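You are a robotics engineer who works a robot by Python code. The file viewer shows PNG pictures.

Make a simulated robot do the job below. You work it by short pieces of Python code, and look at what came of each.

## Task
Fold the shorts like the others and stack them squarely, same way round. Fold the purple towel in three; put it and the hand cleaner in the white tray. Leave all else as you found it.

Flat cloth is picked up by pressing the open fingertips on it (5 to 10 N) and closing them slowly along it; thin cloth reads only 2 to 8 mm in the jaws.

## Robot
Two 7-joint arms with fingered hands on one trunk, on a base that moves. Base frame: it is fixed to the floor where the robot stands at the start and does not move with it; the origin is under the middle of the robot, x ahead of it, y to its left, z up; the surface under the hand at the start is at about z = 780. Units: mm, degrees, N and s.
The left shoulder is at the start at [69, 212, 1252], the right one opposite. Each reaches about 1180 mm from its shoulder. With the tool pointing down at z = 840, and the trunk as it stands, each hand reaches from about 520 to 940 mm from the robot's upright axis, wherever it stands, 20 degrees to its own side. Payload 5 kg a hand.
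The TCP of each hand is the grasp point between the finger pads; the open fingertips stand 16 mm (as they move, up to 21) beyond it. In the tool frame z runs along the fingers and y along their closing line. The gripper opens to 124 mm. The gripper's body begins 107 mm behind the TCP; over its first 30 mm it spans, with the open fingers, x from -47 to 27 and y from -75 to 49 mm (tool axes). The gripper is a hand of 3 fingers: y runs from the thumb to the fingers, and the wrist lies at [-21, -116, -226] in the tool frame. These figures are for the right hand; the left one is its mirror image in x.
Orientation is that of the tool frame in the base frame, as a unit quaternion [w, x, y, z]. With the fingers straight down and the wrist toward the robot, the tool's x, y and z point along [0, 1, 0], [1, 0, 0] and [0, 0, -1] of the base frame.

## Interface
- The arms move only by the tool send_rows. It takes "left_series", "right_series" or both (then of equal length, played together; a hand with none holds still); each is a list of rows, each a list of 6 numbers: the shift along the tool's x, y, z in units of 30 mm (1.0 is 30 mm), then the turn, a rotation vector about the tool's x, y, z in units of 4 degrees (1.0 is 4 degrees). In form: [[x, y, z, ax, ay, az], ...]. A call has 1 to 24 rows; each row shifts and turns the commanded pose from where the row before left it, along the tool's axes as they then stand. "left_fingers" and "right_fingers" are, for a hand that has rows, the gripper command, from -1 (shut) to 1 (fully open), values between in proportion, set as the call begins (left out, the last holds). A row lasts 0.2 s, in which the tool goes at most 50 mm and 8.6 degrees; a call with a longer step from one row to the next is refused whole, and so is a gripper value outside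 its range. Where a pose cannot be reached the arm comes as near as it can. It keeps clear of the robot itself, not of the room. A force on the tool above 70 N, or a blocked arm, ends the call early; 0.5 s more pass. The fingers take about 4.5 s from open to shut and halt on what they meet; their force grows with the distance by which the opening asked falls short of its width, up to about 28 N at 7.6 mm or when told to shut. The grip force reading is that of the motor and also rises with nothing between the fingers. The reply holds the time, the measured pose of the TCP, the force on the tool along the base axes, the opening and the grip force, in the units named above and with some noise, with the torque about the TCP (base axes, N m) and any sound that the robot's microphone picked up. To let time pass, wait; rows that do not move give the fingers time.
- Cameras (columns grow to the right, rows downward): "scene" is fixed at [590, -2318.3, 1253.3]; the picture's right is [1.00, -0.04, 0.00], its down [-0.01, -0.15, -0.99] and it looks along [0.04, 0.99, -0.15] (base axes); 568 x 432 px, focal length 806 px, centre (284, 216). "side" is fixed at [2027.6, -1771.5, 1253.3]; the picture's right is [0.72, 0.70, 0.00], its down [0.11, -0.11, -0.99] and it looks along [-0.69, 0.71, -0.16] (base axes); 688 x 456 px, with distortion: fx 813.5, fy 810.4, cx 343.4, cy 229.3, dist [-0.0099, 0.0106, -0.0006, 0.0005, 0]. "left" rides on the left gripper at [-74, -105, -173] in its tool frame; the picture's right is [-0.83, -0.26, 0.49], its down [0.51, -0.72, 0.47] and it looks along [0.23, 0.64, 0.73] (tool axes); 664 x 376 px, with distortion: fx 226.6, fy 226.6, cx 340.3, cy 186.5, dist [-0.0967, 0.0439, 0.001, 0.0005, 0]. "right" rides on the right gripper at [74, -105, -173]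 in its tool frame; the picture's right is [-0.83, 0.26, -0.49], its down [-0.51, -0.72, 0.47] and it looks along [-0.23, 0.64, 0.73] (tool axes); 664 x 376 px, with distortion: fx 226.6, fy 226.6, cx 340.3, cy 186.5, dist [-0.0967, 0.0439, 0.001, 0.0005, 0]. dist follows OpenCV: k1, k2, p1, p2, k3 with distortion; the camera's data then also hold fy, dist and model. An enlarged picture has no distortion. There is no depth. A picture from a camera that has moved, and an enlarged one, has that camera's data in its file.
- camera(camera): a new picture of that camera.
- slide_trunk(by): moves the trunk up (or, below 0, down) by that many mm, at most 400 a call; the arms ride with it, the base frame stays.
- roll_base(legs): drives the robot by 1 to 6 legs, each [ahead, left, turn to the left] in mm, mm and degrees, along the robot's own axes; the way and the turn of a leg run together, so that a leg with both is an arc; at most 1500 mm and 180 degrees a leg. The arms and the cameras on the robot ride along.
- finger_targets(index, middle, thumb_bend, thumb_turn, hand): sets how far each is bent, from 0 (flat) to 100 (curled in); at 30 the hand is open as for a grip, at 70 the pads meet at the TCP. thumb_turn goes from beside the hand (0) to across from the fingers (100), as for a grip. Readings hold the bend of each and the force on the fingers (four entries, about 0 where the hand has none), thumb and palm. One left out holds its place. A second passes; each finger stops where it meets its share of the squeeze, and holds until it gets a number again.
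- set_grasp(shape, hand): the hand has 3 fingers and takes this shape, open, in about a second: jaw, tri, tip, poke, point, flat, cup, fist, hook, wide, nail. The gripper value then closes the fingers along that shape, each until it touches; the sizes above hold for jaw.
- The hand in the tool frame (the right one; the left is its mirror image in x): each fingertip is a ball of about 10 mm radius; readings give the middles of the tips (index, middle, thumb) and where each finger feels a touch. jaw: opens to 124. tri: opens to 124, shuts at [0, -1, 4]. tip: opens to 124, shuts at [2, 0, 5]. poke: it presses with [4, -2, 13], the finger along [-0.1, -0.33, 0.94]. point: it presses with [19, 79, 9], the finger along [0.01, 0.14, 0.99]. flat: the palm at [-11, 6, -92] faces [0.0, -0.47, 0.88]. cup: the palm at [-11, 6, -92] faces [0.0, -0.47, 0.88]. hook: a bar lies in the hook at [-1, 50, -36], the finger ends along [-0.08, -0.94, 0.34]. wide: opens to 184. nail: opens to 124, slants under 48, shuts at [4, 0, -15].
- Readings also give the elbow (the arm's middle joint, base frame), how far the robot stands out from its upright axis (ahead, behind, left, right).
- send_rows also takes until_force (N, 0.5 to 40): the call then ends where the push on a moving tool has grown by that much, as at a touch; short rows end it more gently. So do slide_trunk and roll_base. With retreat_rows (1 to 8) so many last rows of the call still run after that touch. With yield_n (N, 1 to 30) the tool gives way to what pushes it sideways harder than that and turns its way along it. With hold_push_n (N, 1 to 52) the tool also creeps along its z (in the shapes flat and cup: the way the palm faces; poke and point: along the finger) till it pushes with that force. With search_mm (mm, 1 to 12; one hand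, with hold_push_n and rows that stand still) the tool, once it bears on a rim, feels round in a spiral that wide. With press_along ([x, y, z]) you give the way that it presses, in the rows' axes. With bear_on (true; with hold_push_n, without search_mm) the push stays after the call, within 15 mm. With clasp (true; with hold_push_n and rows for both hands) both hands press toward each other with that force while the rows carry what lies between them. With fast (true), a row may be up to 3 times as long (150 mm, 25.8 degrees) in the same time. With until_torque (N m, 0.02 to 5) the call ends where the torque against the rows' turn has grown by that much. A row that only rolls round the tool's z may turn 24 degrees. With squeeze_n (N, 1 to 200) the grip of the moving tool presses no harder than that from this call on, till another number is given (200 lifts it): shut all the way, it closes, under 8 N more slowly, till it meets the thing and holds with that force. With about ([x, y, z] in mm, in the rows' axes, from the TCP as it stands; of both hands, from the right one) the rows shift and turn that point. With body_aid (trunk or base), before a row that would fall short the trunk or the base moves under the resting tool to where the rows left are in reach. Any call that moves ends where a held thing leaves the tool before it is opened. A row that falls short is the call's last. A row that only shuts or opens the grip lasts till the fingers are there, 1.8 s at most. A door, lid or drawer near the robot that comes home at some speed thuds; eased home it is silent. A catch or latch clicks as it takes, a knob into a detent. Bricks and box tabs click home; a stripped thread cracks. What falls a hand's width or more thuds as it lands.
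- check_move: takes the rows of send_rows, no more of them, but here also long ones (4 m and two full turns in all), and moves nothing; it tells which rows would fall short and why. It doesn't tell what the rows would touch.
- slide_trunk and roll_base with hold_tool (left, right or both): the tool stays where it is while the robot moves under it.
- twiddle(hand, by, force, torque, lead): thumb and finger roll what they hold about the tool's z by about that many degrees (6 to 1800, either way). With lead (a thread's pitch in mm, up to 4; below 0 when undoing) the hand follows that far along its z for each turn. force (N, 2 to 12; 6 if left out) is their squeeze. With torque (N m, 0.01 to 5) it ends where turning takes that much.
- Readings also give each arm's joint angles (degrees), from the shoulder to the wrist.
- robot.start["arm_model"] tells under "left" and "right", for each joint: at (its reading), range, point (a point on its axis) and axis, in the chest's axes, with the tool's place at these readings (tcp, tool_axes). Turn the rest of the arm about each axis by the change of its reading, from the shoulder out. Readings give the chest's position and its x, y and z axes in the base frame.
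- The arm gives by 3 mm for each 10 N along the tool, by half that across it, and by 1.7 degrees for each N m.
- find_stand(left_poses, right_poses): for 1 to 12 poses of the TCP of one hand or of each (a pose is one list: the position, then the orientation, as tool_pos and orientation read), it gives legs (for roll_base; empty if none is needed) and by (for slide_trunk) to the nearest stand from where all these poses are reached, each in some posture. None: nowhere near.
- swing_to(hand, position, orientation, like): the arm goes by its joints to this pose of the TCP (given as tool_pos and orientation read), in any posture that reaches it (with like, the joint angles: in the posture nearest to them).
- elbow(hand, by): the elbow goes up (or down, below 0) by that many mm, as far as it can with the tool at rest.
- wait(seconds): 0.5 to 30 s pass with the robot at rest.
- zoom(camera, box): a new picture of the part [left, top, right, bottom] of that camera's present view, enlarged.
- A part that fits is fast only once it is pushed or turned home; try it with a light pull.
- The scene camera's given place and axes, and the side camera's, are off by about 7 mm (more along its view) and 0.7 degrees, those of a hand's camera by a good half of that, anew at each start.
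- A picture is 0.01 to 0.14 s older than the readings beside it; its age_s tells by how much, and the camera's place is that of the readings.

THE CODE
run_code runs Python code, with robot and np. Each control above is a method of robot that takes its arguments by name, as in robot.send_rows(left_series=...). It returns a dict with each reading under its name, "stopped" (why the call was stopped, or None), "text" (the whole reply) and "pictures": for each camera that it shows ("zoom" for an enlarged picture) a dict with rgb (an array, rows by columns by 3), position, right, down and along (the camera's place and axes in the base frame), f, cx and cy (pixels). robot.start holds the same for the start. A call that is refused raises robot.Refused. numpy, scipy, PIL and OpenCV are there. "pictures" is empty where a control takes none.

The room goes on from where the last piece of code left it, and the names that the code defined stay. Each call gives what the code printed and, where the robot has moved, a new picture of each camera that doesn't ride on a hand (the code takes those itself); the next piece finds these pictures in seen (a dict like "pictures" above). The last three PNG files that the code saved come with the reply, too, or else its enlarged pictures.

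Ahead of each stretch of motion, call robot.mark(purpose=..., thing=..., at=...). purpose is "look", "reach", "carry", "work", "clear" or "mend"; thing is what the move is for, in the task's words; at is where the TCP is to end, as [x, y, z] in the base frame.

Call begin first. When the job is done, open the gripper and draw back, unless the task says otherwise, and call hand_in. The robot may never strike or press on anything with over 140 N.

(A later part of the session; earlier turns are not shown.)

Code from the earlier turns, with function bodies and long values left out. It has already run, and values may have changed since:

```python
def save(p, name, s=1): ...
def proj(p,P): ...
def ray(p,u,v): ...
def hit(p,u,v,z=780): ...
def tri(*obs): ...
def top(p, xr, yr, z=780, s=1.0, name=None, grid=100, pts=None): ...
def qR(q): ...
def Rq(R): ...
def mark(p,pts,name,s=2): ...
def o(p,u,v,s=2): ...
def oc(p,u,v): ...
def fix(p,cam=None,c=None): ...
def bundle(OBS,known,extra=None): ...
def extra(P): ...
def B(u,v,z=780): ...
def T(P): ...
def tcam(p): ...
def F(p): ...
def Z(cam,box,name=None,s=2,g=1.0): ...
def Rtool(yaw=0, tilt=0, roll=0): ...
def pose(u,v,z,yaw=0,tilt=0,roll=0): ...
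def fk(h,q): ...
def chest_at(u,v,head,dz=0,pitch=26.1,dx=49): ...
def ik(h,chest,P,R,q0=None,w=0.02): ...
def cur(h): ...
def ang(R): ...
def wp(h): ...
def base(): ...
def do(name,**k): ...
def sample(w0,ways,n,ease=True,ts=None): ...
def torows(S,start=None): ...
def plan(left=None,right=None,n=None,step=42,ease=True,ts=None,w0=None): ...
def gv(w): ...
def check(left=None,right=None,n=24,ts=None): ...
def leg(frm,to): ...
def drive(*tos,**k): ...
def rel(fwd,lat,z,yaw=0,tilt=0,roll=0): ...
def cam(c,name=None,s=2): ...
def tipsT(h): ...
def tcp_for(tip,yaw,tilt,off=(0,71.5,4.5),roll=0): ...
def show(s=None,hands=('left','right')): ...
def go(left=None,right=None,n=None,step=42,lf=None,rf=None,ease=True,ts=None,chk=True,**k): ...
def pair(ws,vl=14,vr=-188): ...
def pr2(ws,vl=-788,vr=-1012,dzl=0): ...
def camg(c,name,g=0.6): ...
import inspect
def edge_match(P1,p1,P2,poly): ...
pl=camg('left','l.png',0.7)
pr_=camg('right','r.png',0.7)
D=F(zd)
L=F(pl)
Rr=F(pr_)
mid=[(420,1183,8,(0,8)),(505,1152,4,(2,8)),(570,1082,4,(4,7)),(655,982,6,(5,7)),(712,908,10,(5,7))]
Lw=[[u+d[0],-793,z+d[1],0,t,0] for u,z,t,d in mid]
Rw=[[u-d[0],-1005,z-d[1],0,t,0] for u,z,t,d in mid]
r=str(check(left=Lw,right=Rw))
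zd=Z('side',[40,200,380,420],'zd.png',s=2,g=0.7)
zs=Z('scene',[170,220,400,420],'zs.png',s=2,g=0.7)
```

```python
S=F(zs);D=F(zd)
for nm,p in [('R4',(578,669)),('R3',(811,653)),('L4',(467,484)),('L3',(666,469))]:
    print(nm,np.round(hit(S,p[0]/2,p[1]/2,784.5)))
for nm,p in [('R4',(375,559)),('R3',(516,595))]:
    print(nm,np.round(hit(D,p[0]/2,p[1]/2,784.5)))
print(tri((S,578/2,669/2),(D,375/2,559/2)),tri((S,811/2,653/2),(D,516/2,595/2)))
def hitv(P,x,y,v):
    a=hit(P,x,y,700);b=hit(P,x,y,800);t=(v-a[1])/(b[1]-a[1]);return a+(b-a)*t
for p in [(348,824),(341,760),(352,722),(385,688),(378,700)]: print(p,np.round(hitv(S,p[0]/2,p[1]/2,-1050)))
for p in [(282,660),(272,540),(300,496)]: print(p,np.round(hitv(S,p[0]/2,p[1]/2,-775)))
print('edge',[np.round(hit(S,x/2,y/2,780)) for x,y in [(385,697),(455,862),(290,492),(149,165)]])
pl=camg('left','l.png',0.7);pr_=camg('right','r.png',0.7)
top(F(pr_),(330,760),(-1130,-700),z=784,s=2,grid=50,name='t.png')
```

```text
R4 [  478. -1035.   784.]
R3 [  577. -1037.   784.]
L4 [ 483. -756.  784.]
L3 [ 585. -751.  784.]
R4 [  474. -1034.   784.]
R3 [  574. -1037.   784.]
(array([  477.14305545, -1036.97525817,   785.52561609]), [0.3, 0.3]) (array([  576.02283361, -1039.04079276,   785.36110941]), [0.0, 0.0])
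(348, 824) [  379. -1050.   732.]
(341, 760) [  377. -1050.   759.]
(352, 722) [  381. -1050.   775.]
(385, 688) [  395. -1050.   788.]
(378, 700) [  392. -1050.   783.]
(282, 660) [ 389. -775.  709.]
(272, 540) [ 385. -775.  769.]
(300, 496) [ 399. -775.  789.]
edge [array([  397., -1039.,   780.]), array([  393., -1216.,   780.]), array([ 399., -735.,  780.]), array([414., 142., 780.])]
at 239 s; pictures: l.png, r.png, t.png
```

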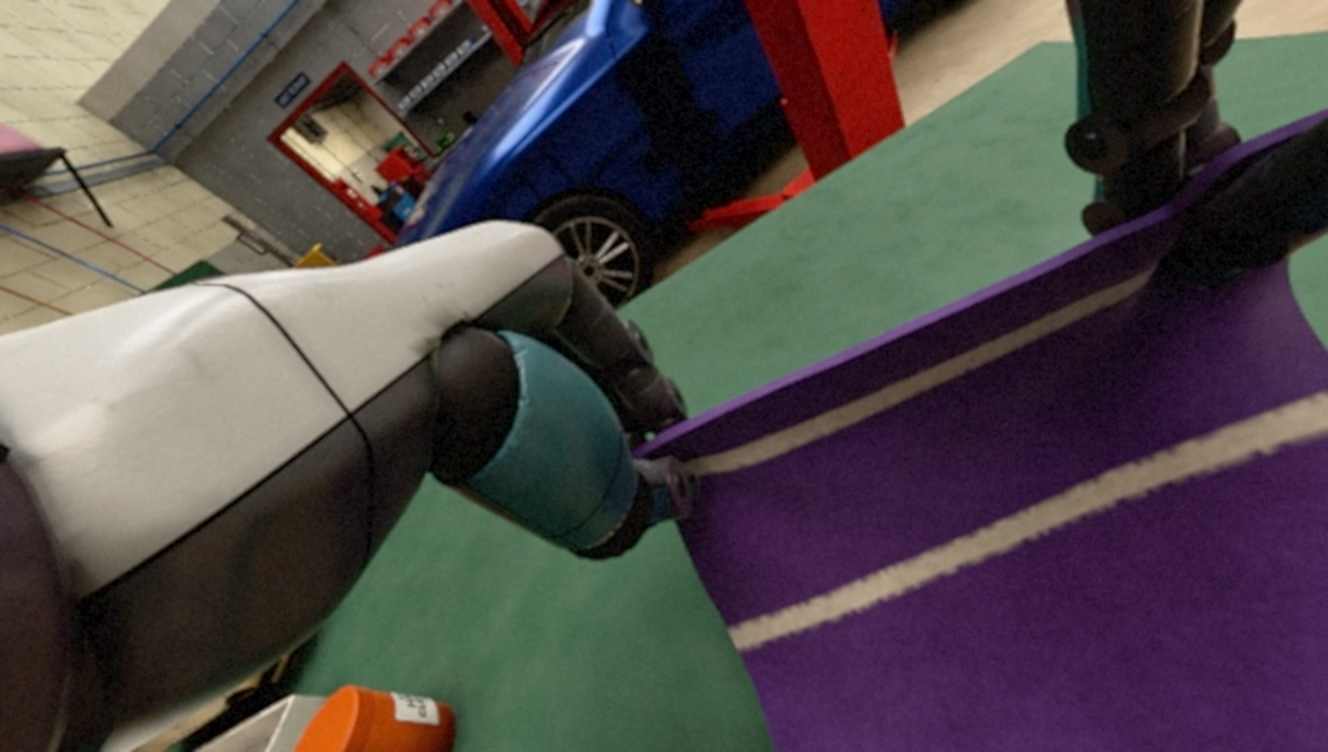

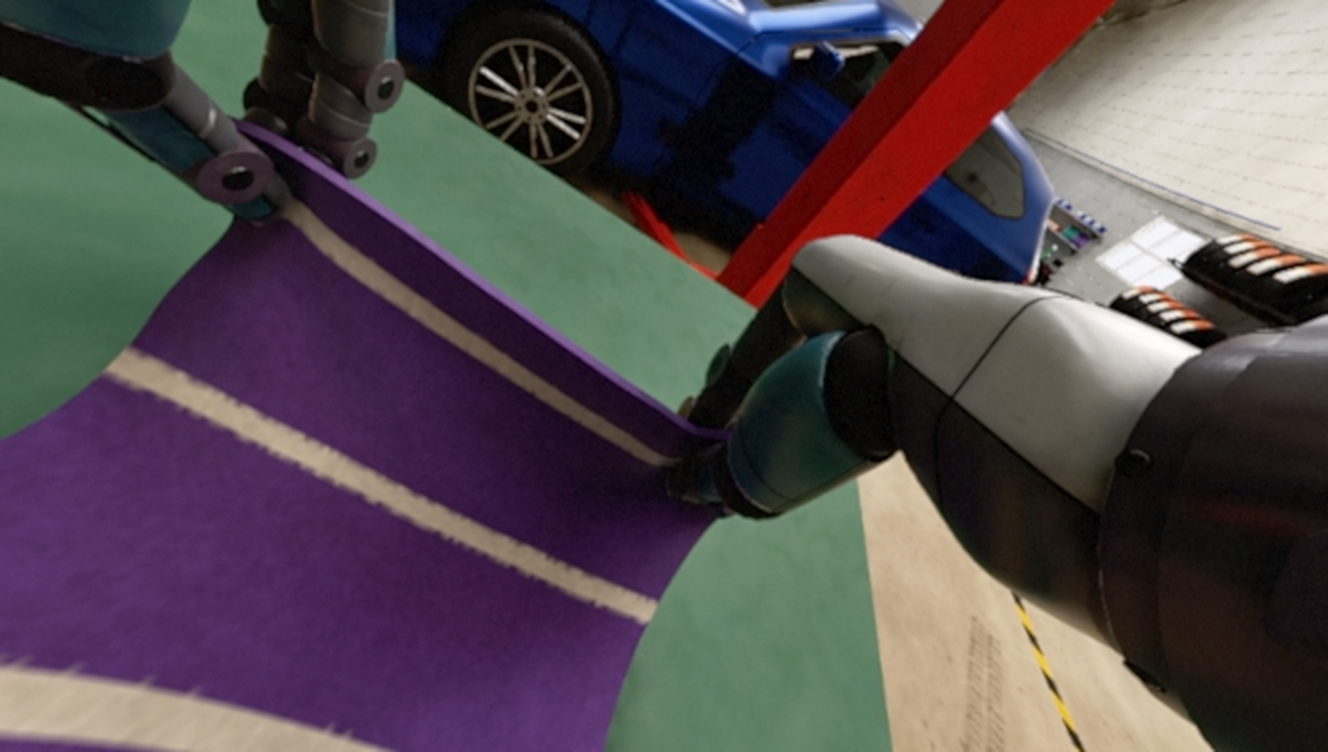

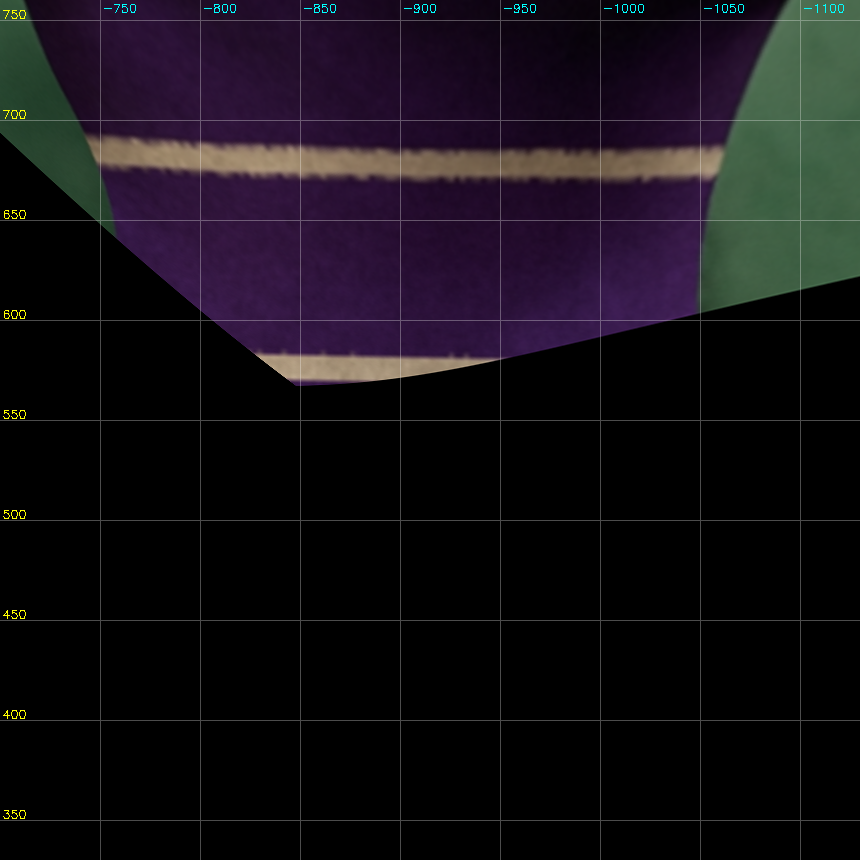

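```python
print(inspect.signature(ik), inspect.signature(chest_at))
ql=np.array([114,27,-104,70,50,-46,67.]);qr=np.array([120,24,-117,71,53,-41,74.])
for bu in (-286,-240,-200):
    print('base',bu)
    for (u,z,t) in [(765,900,15),(385,750,60),(385,750,75),(385,750,90),(385,785,75),(520,950,10),(680,825,-15),(680,825,-30),(740,825,-10),(740,825,-25)]:
        o=ik('right',chest_at(bu,-897,0),B(u,-1005,z),Rtool(0,t,0),qr)
        print((u,z,t),[np.round(x,0) for x in o])
```

```text
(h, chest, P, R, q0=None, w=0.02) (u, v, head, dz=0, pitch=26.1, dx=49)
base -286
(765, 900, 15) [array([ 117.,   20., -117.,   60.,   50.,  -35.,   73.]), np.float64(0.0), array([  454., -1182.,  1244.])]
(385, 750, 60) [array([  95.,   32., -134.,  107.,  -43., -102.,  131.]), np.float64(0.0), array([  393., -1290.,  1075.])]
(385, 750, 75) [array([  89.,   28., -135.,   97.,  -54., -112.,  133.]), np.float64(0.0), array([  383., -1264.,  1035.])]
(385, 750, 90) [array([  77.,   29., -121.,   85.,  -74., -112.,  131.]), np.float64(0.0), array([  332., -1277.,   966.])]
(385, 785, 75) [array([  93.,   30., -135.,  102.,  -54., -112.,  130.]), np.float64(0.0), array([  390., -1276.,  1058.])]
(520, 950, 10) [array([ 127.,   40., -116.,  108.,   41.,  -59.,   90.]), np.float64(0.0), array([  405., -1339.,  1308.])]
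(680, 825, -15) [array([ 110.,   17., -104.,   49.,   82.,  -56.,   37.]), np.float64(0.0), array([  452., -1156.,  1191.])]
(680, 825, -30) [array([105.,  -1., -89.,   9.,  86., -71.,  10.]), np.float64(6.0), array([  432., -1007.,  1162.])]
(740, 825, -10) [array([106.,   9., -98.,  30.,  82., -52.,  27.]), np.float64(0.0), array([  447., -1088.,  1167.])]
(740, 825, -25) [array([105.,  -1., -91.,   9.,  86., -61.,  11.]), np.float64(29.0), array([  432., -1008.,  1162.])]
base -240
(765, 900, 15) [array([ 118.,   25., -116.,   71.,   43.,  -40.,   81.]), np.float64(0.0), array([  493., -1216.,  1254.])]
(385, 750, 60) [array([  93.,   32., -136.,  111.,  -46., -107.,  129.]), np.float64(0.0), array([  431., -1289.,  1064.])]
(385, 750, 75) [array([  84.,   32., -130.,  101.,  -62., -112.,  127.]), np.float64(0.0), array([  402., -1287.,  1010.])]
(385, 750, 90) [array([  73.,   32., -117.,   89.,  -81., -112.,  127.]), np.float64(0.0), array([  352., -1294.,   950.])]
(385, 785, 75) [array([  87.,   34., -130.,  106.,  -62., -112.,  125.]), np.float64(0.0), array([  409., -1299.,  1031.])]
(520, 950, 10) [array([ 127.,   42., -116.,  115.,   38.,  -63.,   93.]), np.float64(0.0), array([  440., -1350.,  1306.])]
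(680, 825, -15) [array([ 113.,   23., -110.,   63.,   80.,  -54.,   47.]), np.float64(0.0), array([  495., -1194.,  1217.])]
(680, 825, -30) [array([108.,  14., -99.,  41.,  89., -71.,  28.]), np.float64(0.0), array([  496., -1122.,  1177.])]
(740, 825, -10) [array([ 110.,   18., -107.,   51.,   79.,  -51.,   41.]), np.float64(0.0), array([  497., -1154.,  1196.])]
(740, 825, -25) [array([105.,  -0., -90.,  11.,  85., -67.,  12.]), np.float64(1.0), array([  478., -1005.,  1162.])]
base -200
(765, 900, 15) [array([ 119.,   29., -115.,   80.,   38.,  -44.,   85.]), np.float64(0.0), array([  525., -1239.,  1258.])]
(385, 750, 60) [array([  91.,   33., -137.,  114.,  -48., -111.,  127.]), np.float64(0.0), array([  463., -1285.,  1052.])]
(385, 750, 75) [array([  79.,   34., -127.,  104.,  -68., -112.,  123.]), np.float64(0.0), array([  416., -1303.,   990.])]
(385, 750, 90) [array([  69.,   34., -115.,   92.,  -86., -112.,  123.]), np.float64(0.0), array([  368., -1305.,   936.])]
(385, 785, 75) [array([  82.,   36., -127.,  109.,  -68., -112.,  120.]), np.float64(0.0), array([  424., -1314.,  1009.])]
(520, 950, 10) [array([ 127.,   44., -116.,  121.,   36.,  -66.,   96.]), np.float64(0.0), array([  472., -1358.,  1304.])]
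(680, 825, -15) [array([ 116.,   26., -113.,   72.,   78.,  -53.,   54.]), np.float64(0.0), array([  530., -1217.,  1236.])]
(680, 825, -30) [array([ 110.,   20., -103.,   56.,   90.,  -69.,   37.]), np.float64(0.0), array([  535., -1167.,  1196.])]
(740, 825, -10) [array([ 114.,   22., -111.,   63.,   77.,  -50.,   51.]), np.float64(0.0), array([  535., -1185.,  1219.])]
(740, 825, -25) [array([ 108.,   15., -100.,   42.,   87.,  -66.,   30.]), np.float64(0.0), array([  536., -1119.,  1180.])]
at 239 s; pictures: none, as the robot has not moved
```

```python
robot.mark(purpose='work',thing='purple towel',at=list(B(765,-900,908)))
drive((-232,-897,0))
show()
zs=Z('scene',[170,220,440,425],'zs.png',s=2,g=0.7)
zs2=Z('scene',[195,320,295,420],'zs2.png',s=2,g=0.7)
pr_=camg('right','r.png',0.7)
```

```text
t 239.4 stopped None base [-231.3 -894.8    0.2] trunk [-446.0, 118.0]
  left [ 783.2 -786.6  903.7    0.5    9.3   -0.5] F [ 2.8 -0.5 -0.9] w 6.4 g 23.9 ff [0.0, 0.1, 0.0, 0.0, 0.0, 0.0] elb [ 284. -501. 1228.] q [ 114.   27. -104.   70.   50.  -46.   66.]
  right [ 773.6 -999.5  888.4    0.4    8.9   -0.2] F [ 1.6  0.6 -1.4] w 0.0 g 23.8 ff [0.1, 0.1, 0.0, 0.0, 0.0, 0.0] elb [  291. -1277.  1266.] q [ 120.   24. -117.   71.   53.  -41.   74.]
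t 239.4 stopped None base [-231.3 -894.8    0.2] trunk [-446.0, 118.0]
  left [ 783.2 -786.6  903.7    0.5    9.3   -0.5] F [ 2.8 -0.5 -0.9] w 6.4 g 23.9 ff [0.0, 0.1, 0.0, 0.0, 0.0, 0.0] elb [ 284. -501. 1228.] q [ 114.   27. -104.   70.   50.  -46.   66.]
  right [ 773.6 -999.5  888.4    0.4    8.9   -0.2] F [ 1.6  0.6 -1.4] w 0.0 g 23.8 ff [0.1, 0.1, 0.0, 0.0, 0.0, 0.0] elb [  291. -1277.  1266.] q [ 120.   24. -117.   71.   53.  -41.   74.]
at 241 s; pictures: scene, side, zs.png, zs2.png, r.png
```

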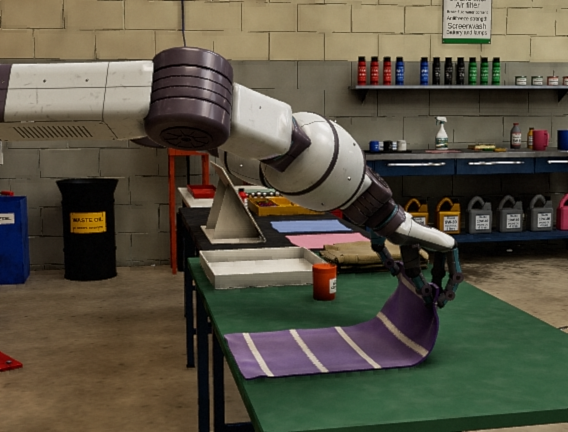

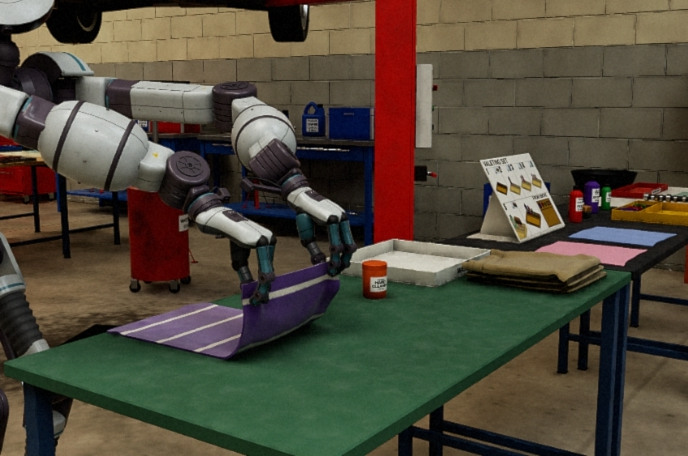

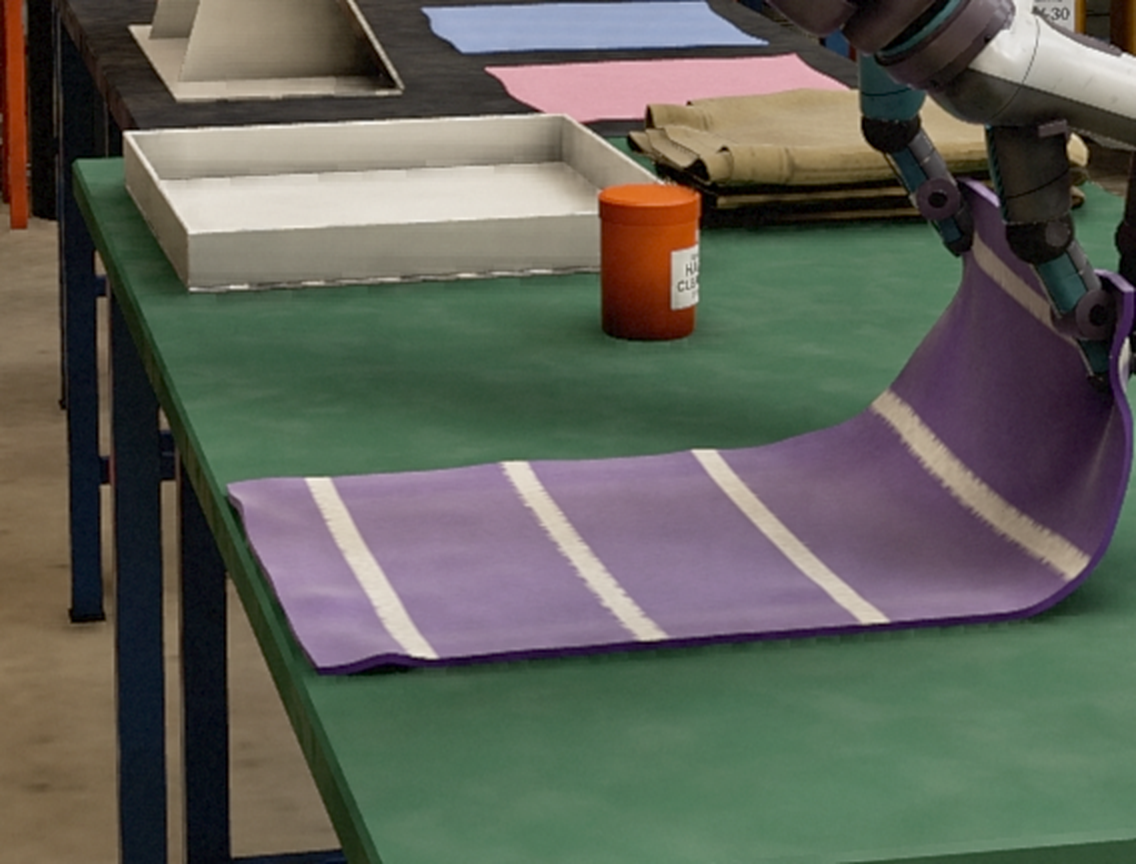

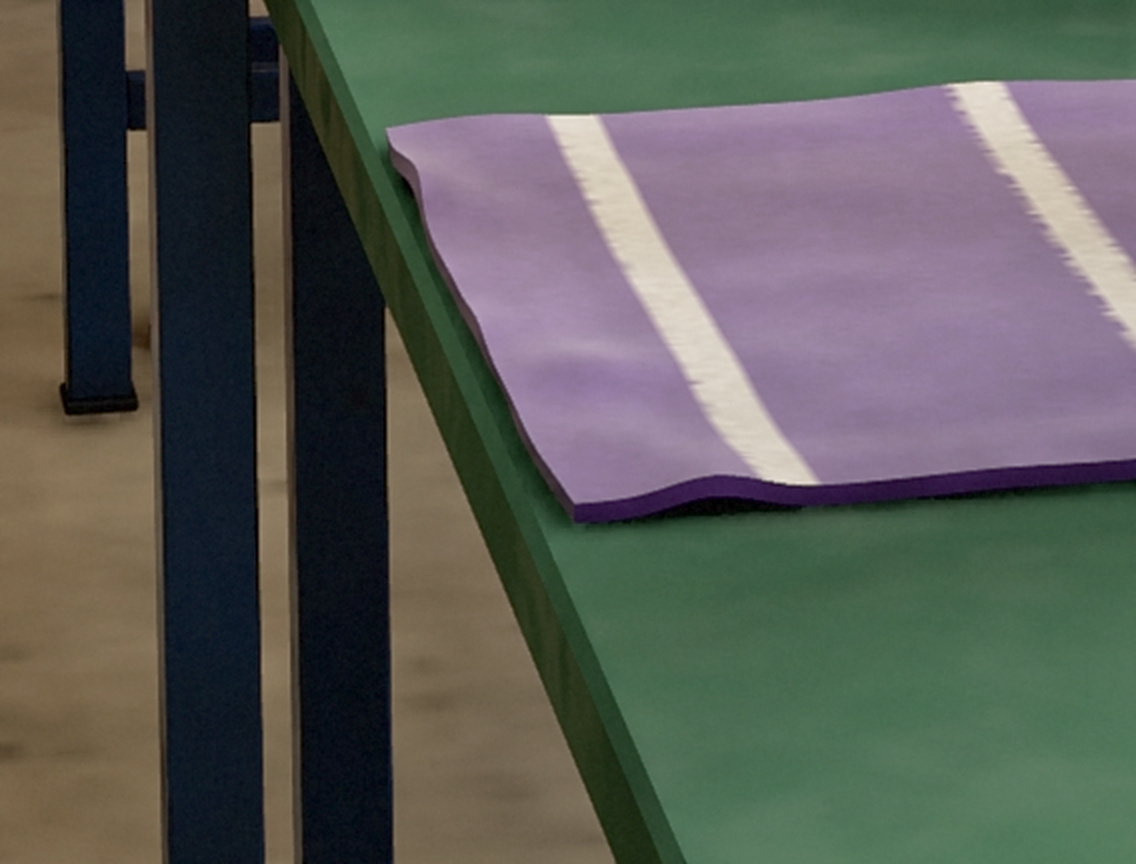

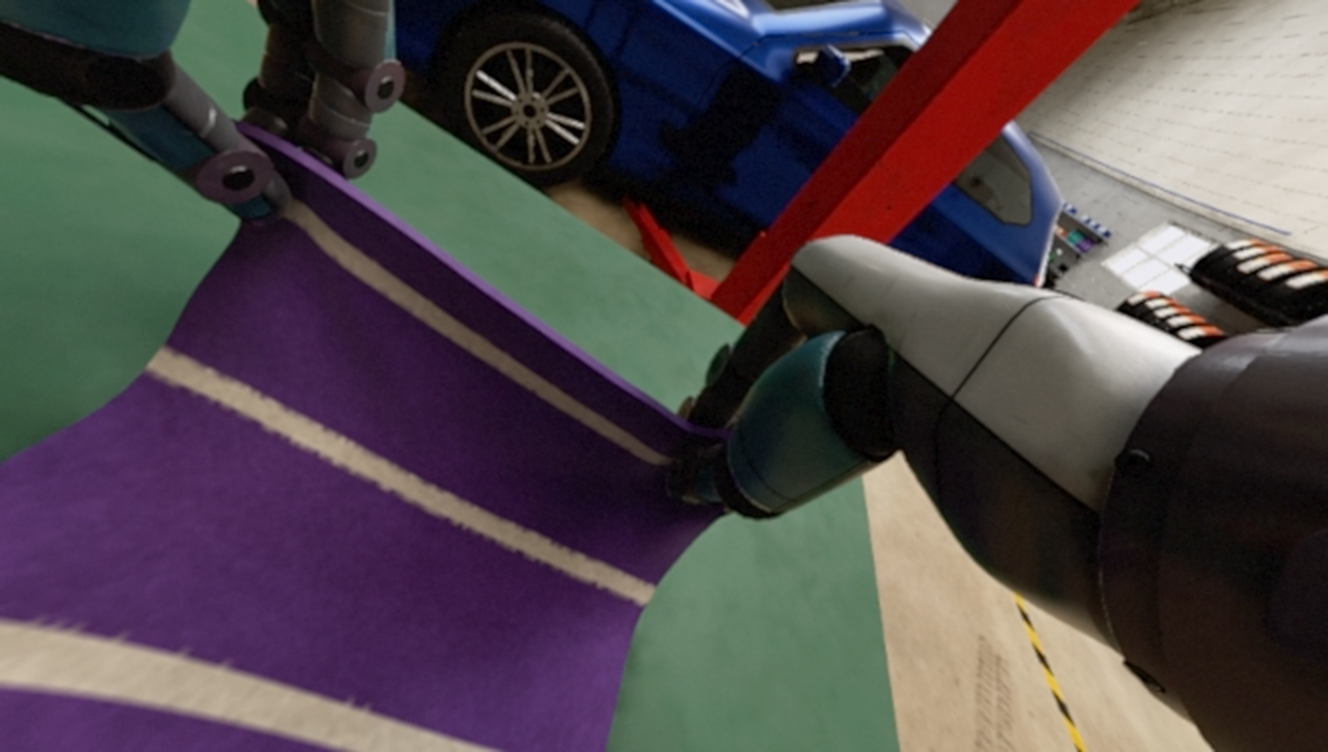

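```python
S=F(zs)
for nm,p in [('Rend',(319,669)),('R5',(425,657)),('R4',(652,639)),('R3',(874,622)),('Lend',(228,484)),('L5',(318,478)),('L4',(515,462)),('L3',(705,450))]:
    print(nm,np.round(hit(S,p[0]/2,p[1]/2,784.5)))
Rw=[[745,-1001,903,0,20,0],[690,-1002,888,0,34,0],[646,-1002,850,0,44,0],[622,-1002,815,0,48,0]]
Lw=[[748,-789,920,0,20,0],[684,-790,904,0,34,0],[633,-790,859,0,44,0],[607,-790,815,0,48,0]]
r=str(check(left=Lw,right=Rw)); print(r)
assert r.startswith('every row')
robot.mark(purpose='work',thing='purple towel, first fold',at=list(B(615,-896,815)))
go(left=Lw,right=Rw,n=16)
zs=Z('scene',[200,290,420,400],'zs.png',s=2,g=0.7)
pl=camg('left','l.png',0.7);pr_=camg('right','r.png',0.7)
```

```text
Rend [  402. -1040.   784.]
R5 [  448. -1035.   784.]
R4 [  547. -1033.   784.]
R3 [  647. -1032.   784.]
Lend [ 403. -759.  784.]
L5 [ 449. -758.  784.]
L4 [ 551. -752.  784.]
L3 [ 651. -751.  784.]
every row is in reach
left fingertips at the last pose, as now bent (base frame): [[740.0, -681.0, 830.0], [734.0, -658.0, 828.0], [723.0, -674.0, 815.0]]
right fingertips at the last pose, as now bent (base frame): [[784.0, -871.0, 824.0], [788.0, -894.0, 824.0], [775.0, -882.0, 813.0]]
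t 244.2 stopped None base [-230.9 -894.9    0.2] trunk [-446.0, 118.0]
  left [ 599.5 -790.3  823.5   -0.2   48.5    0.1] F [3.1 0.2 0.8] w 6.7 g 23.9 ff [0.0, 0.1, 0.0, 0.0, 0.1, 0.0] elb [ 195. -406. 1086.] q [  92.   40. -106.  102.  -31.  -71.  115.]
  right [  615.1 -1002.1   823.      0.1    48.7    -0.2] F [ 0.1 -0.1  0.3] w 0.0 g 23.6 ff [0.0, 0.0, 0.1, 0.0, 0.0, 0.1] elb [  226. -1366.  1127.] q [ 100.   36. -116.  100.  -27.  -73.  122.]
at 244 s; pictures: scene, side, zs.png, l.png, r.png
```

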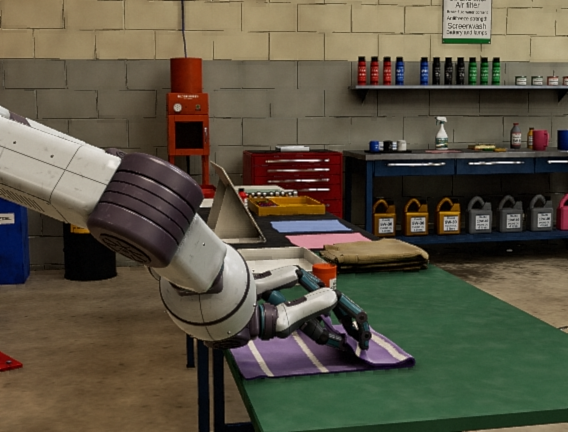

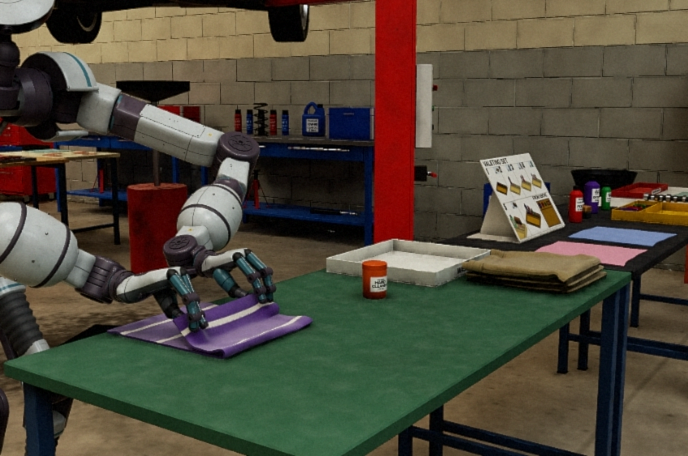

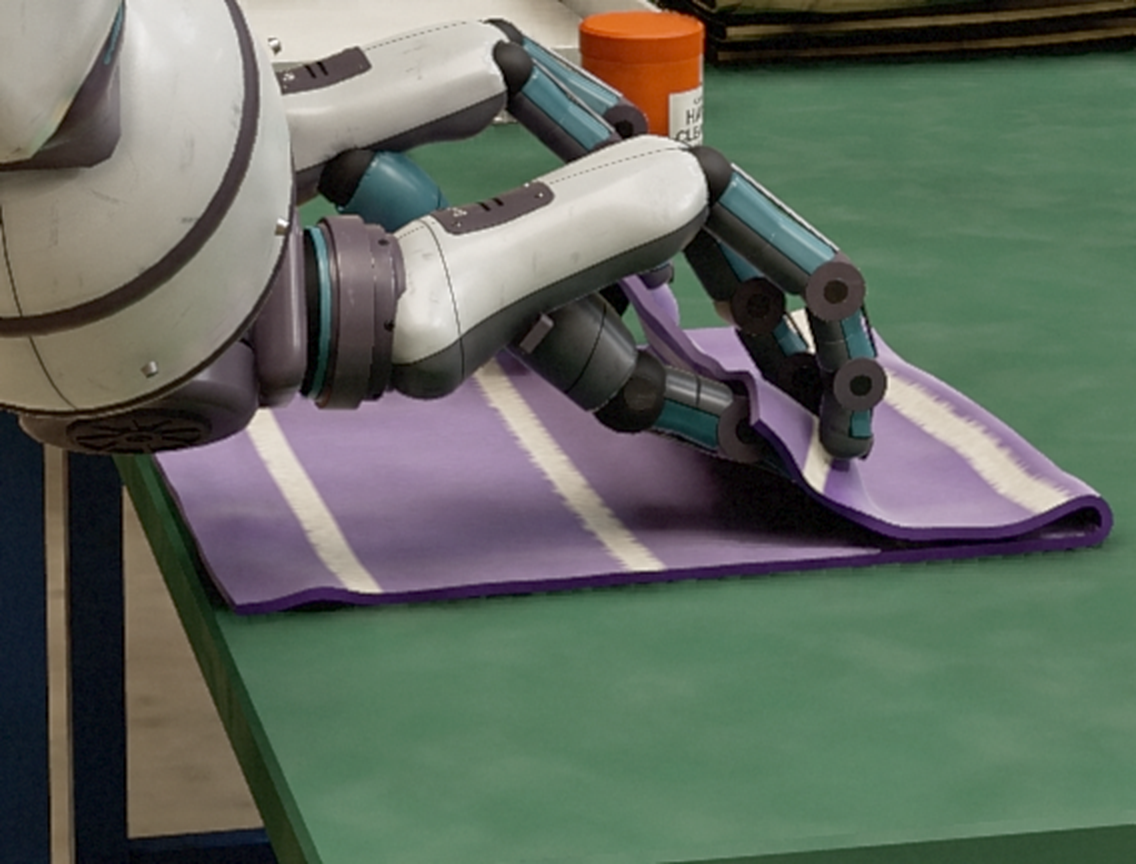

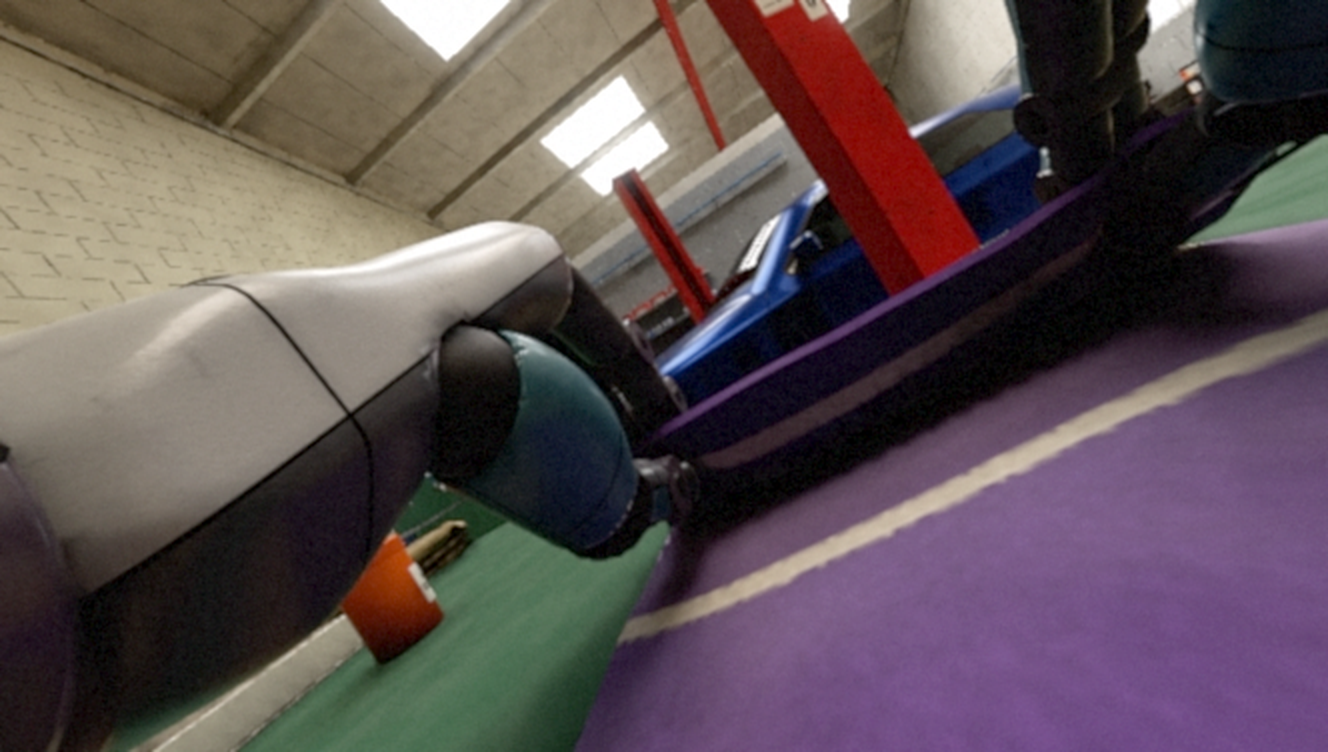

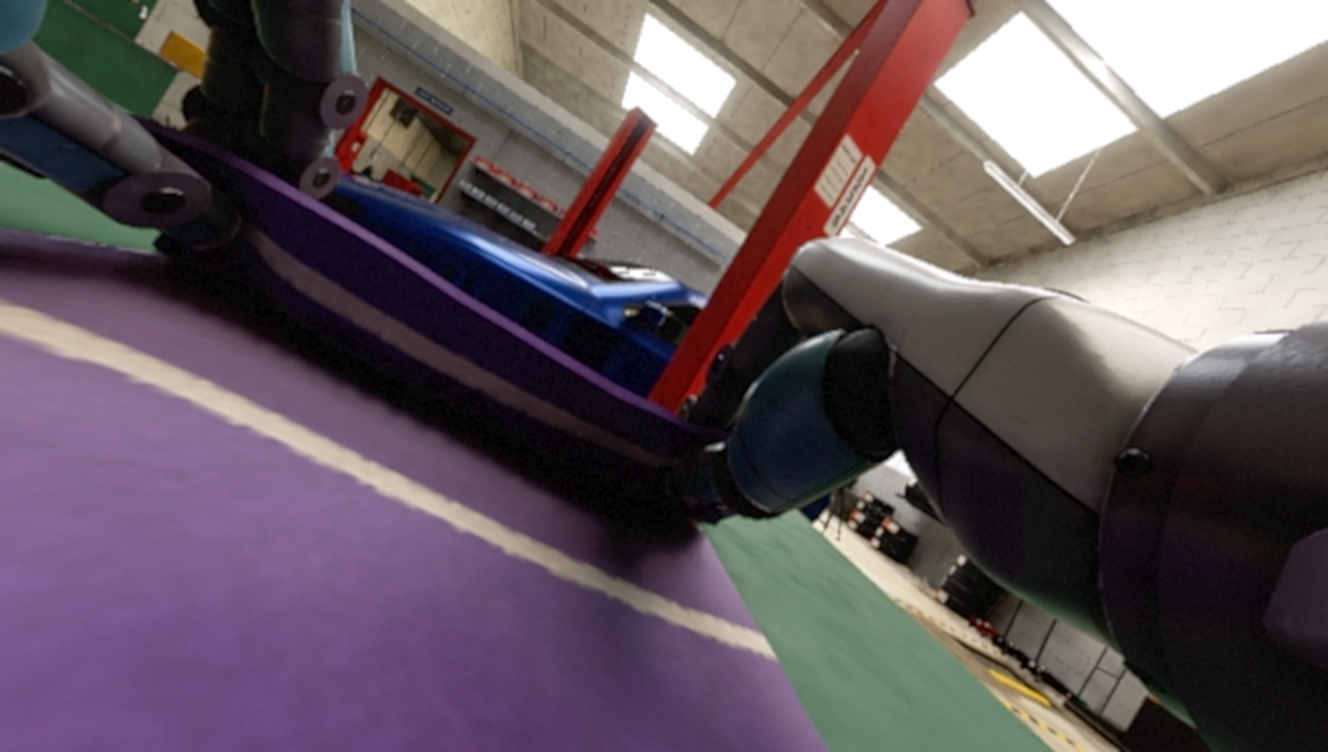

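```python
zd=Z('side',[90,260,330,370],'zd.png',s=2,g=0.7)
S=F(zs);D=F(zd)
for nm,p in [('tip',(1113,520)),('top',(1090,497)),('s2',(1045,510)),('touch',(920,537)),('s1',(818,485)),('corner',(748,374)),('s4',(645,570)),('end',(238,607))]:
    print(nm,np.round(hitv(S,p[0]/2,p[1]/2,-1032)))
top(D,(380,780),(-1080,-720),z=792,s=2,grid=50,name='t.png')
show()
```

```text
tip [  720. -1032.   790.]
top [  711. -1032.   799.]
s2 [  694. -1032.   795.]
touch [  648. -1032.   789.]
s1 [  610. -1032.   810.]
corner [  584. -1032.   852.]
s4 [  547. -1032.   784.]
end [  404. -1032.   782.]
t 244.2 stopped None base [-230.9 -894.9    0.2] trunk [-446.0, 118.0]
  left [ 599.5 -790.3  823.5   -0.2   48.5    0.1] F [3.1 0.2 0.8] w 6.7 g 23.9 ff [0.0, 0.1, 0.0, 0.0, 0.1, 0.0] elb [ 195. -406. 1086.] q [  92.   40. -106.  102.  -31.  -71.  115.]
  right [  615.1 -1002.1   823.      0.1    48.7    -0.2] F [ 0.1 -0.1  0.3] w 0.0 g 23.6 ff [0.0, 0.0, 0.1, 0.0, 0.0, 0.1] elb [  226. -1366.  1127.] q [ 100.   36. -116.  100.  -27.  -73.  122.]
at 244 s; pictures: zd.png, t.png
```

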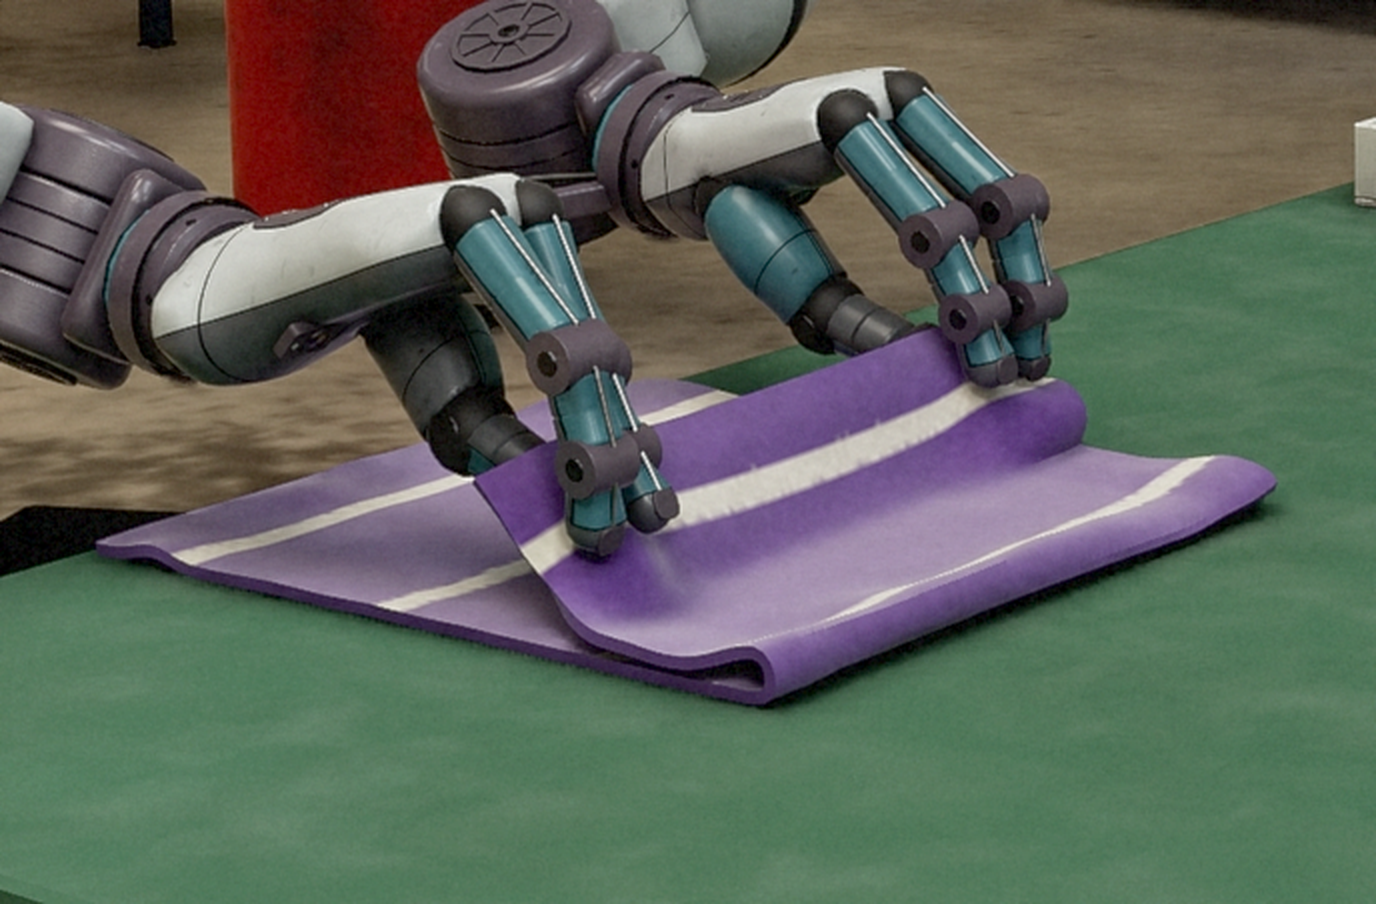

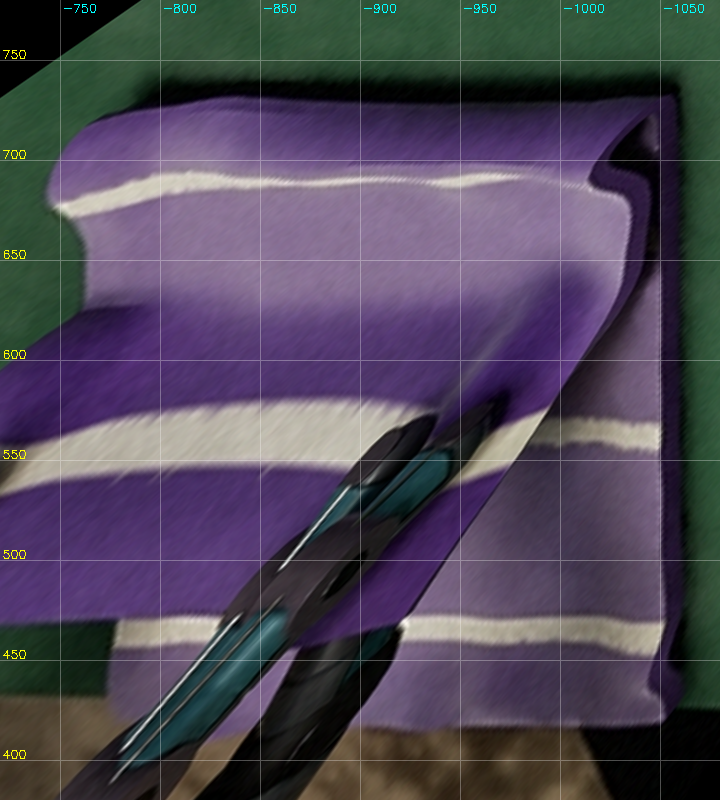

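```python
robot.mark(purpose='work',thing='purple towel, first fold',at=list(B(625,-896,815)))
go(left=[[613,-790,836,0,48,0],[622,-790,830,0,48,0],[619,-790,816,0,49,0]],right=[[627,-1002,836,0,48,0],[636,-1002,830,0,48,0],[633,-1002,816,0,49,0]],n=7)
zs=Z('scene',[200,290,430,400],'zs.png',s=2,g=0.7)
zd=Z('side',[90,260,330,370],'zd.png',s=2,g=0.7)
top(F(zd),(380,780),(-1080,-720),z=792,s=2,grid=50,name='t.png')
```

```text
t 246.2 stopped None base [-230.9 -894.8    0.2] trunk [-446.0, 118.0]
  left [ 619.3 -790.   816.3    0.2   48.9   -0.4] F [3.1 0.3 1.3] w 6.7 g 24.2 ff [0.0, 0.0, 0.0, 0.0, 0.0, 0.0] elb [ 200. -416. 1081.] q [  92.   38. -105.   98.  -31.  -69.  116.]
  right [  632.9 -1001.8   816.9     0.     49.      0.1] F [-0.1  0.7  0.9] w 0.0 g 23.4 ff [0.0, 0.0, 0.0, 0.0, 0.0, 0.0] elb [  230. -1359.  1122.] q [ 100.   35. -115.   97.  -28.  -71.  123.]
at 246 s; pictures: scene, side, zs.png, zd.png, t.png
```

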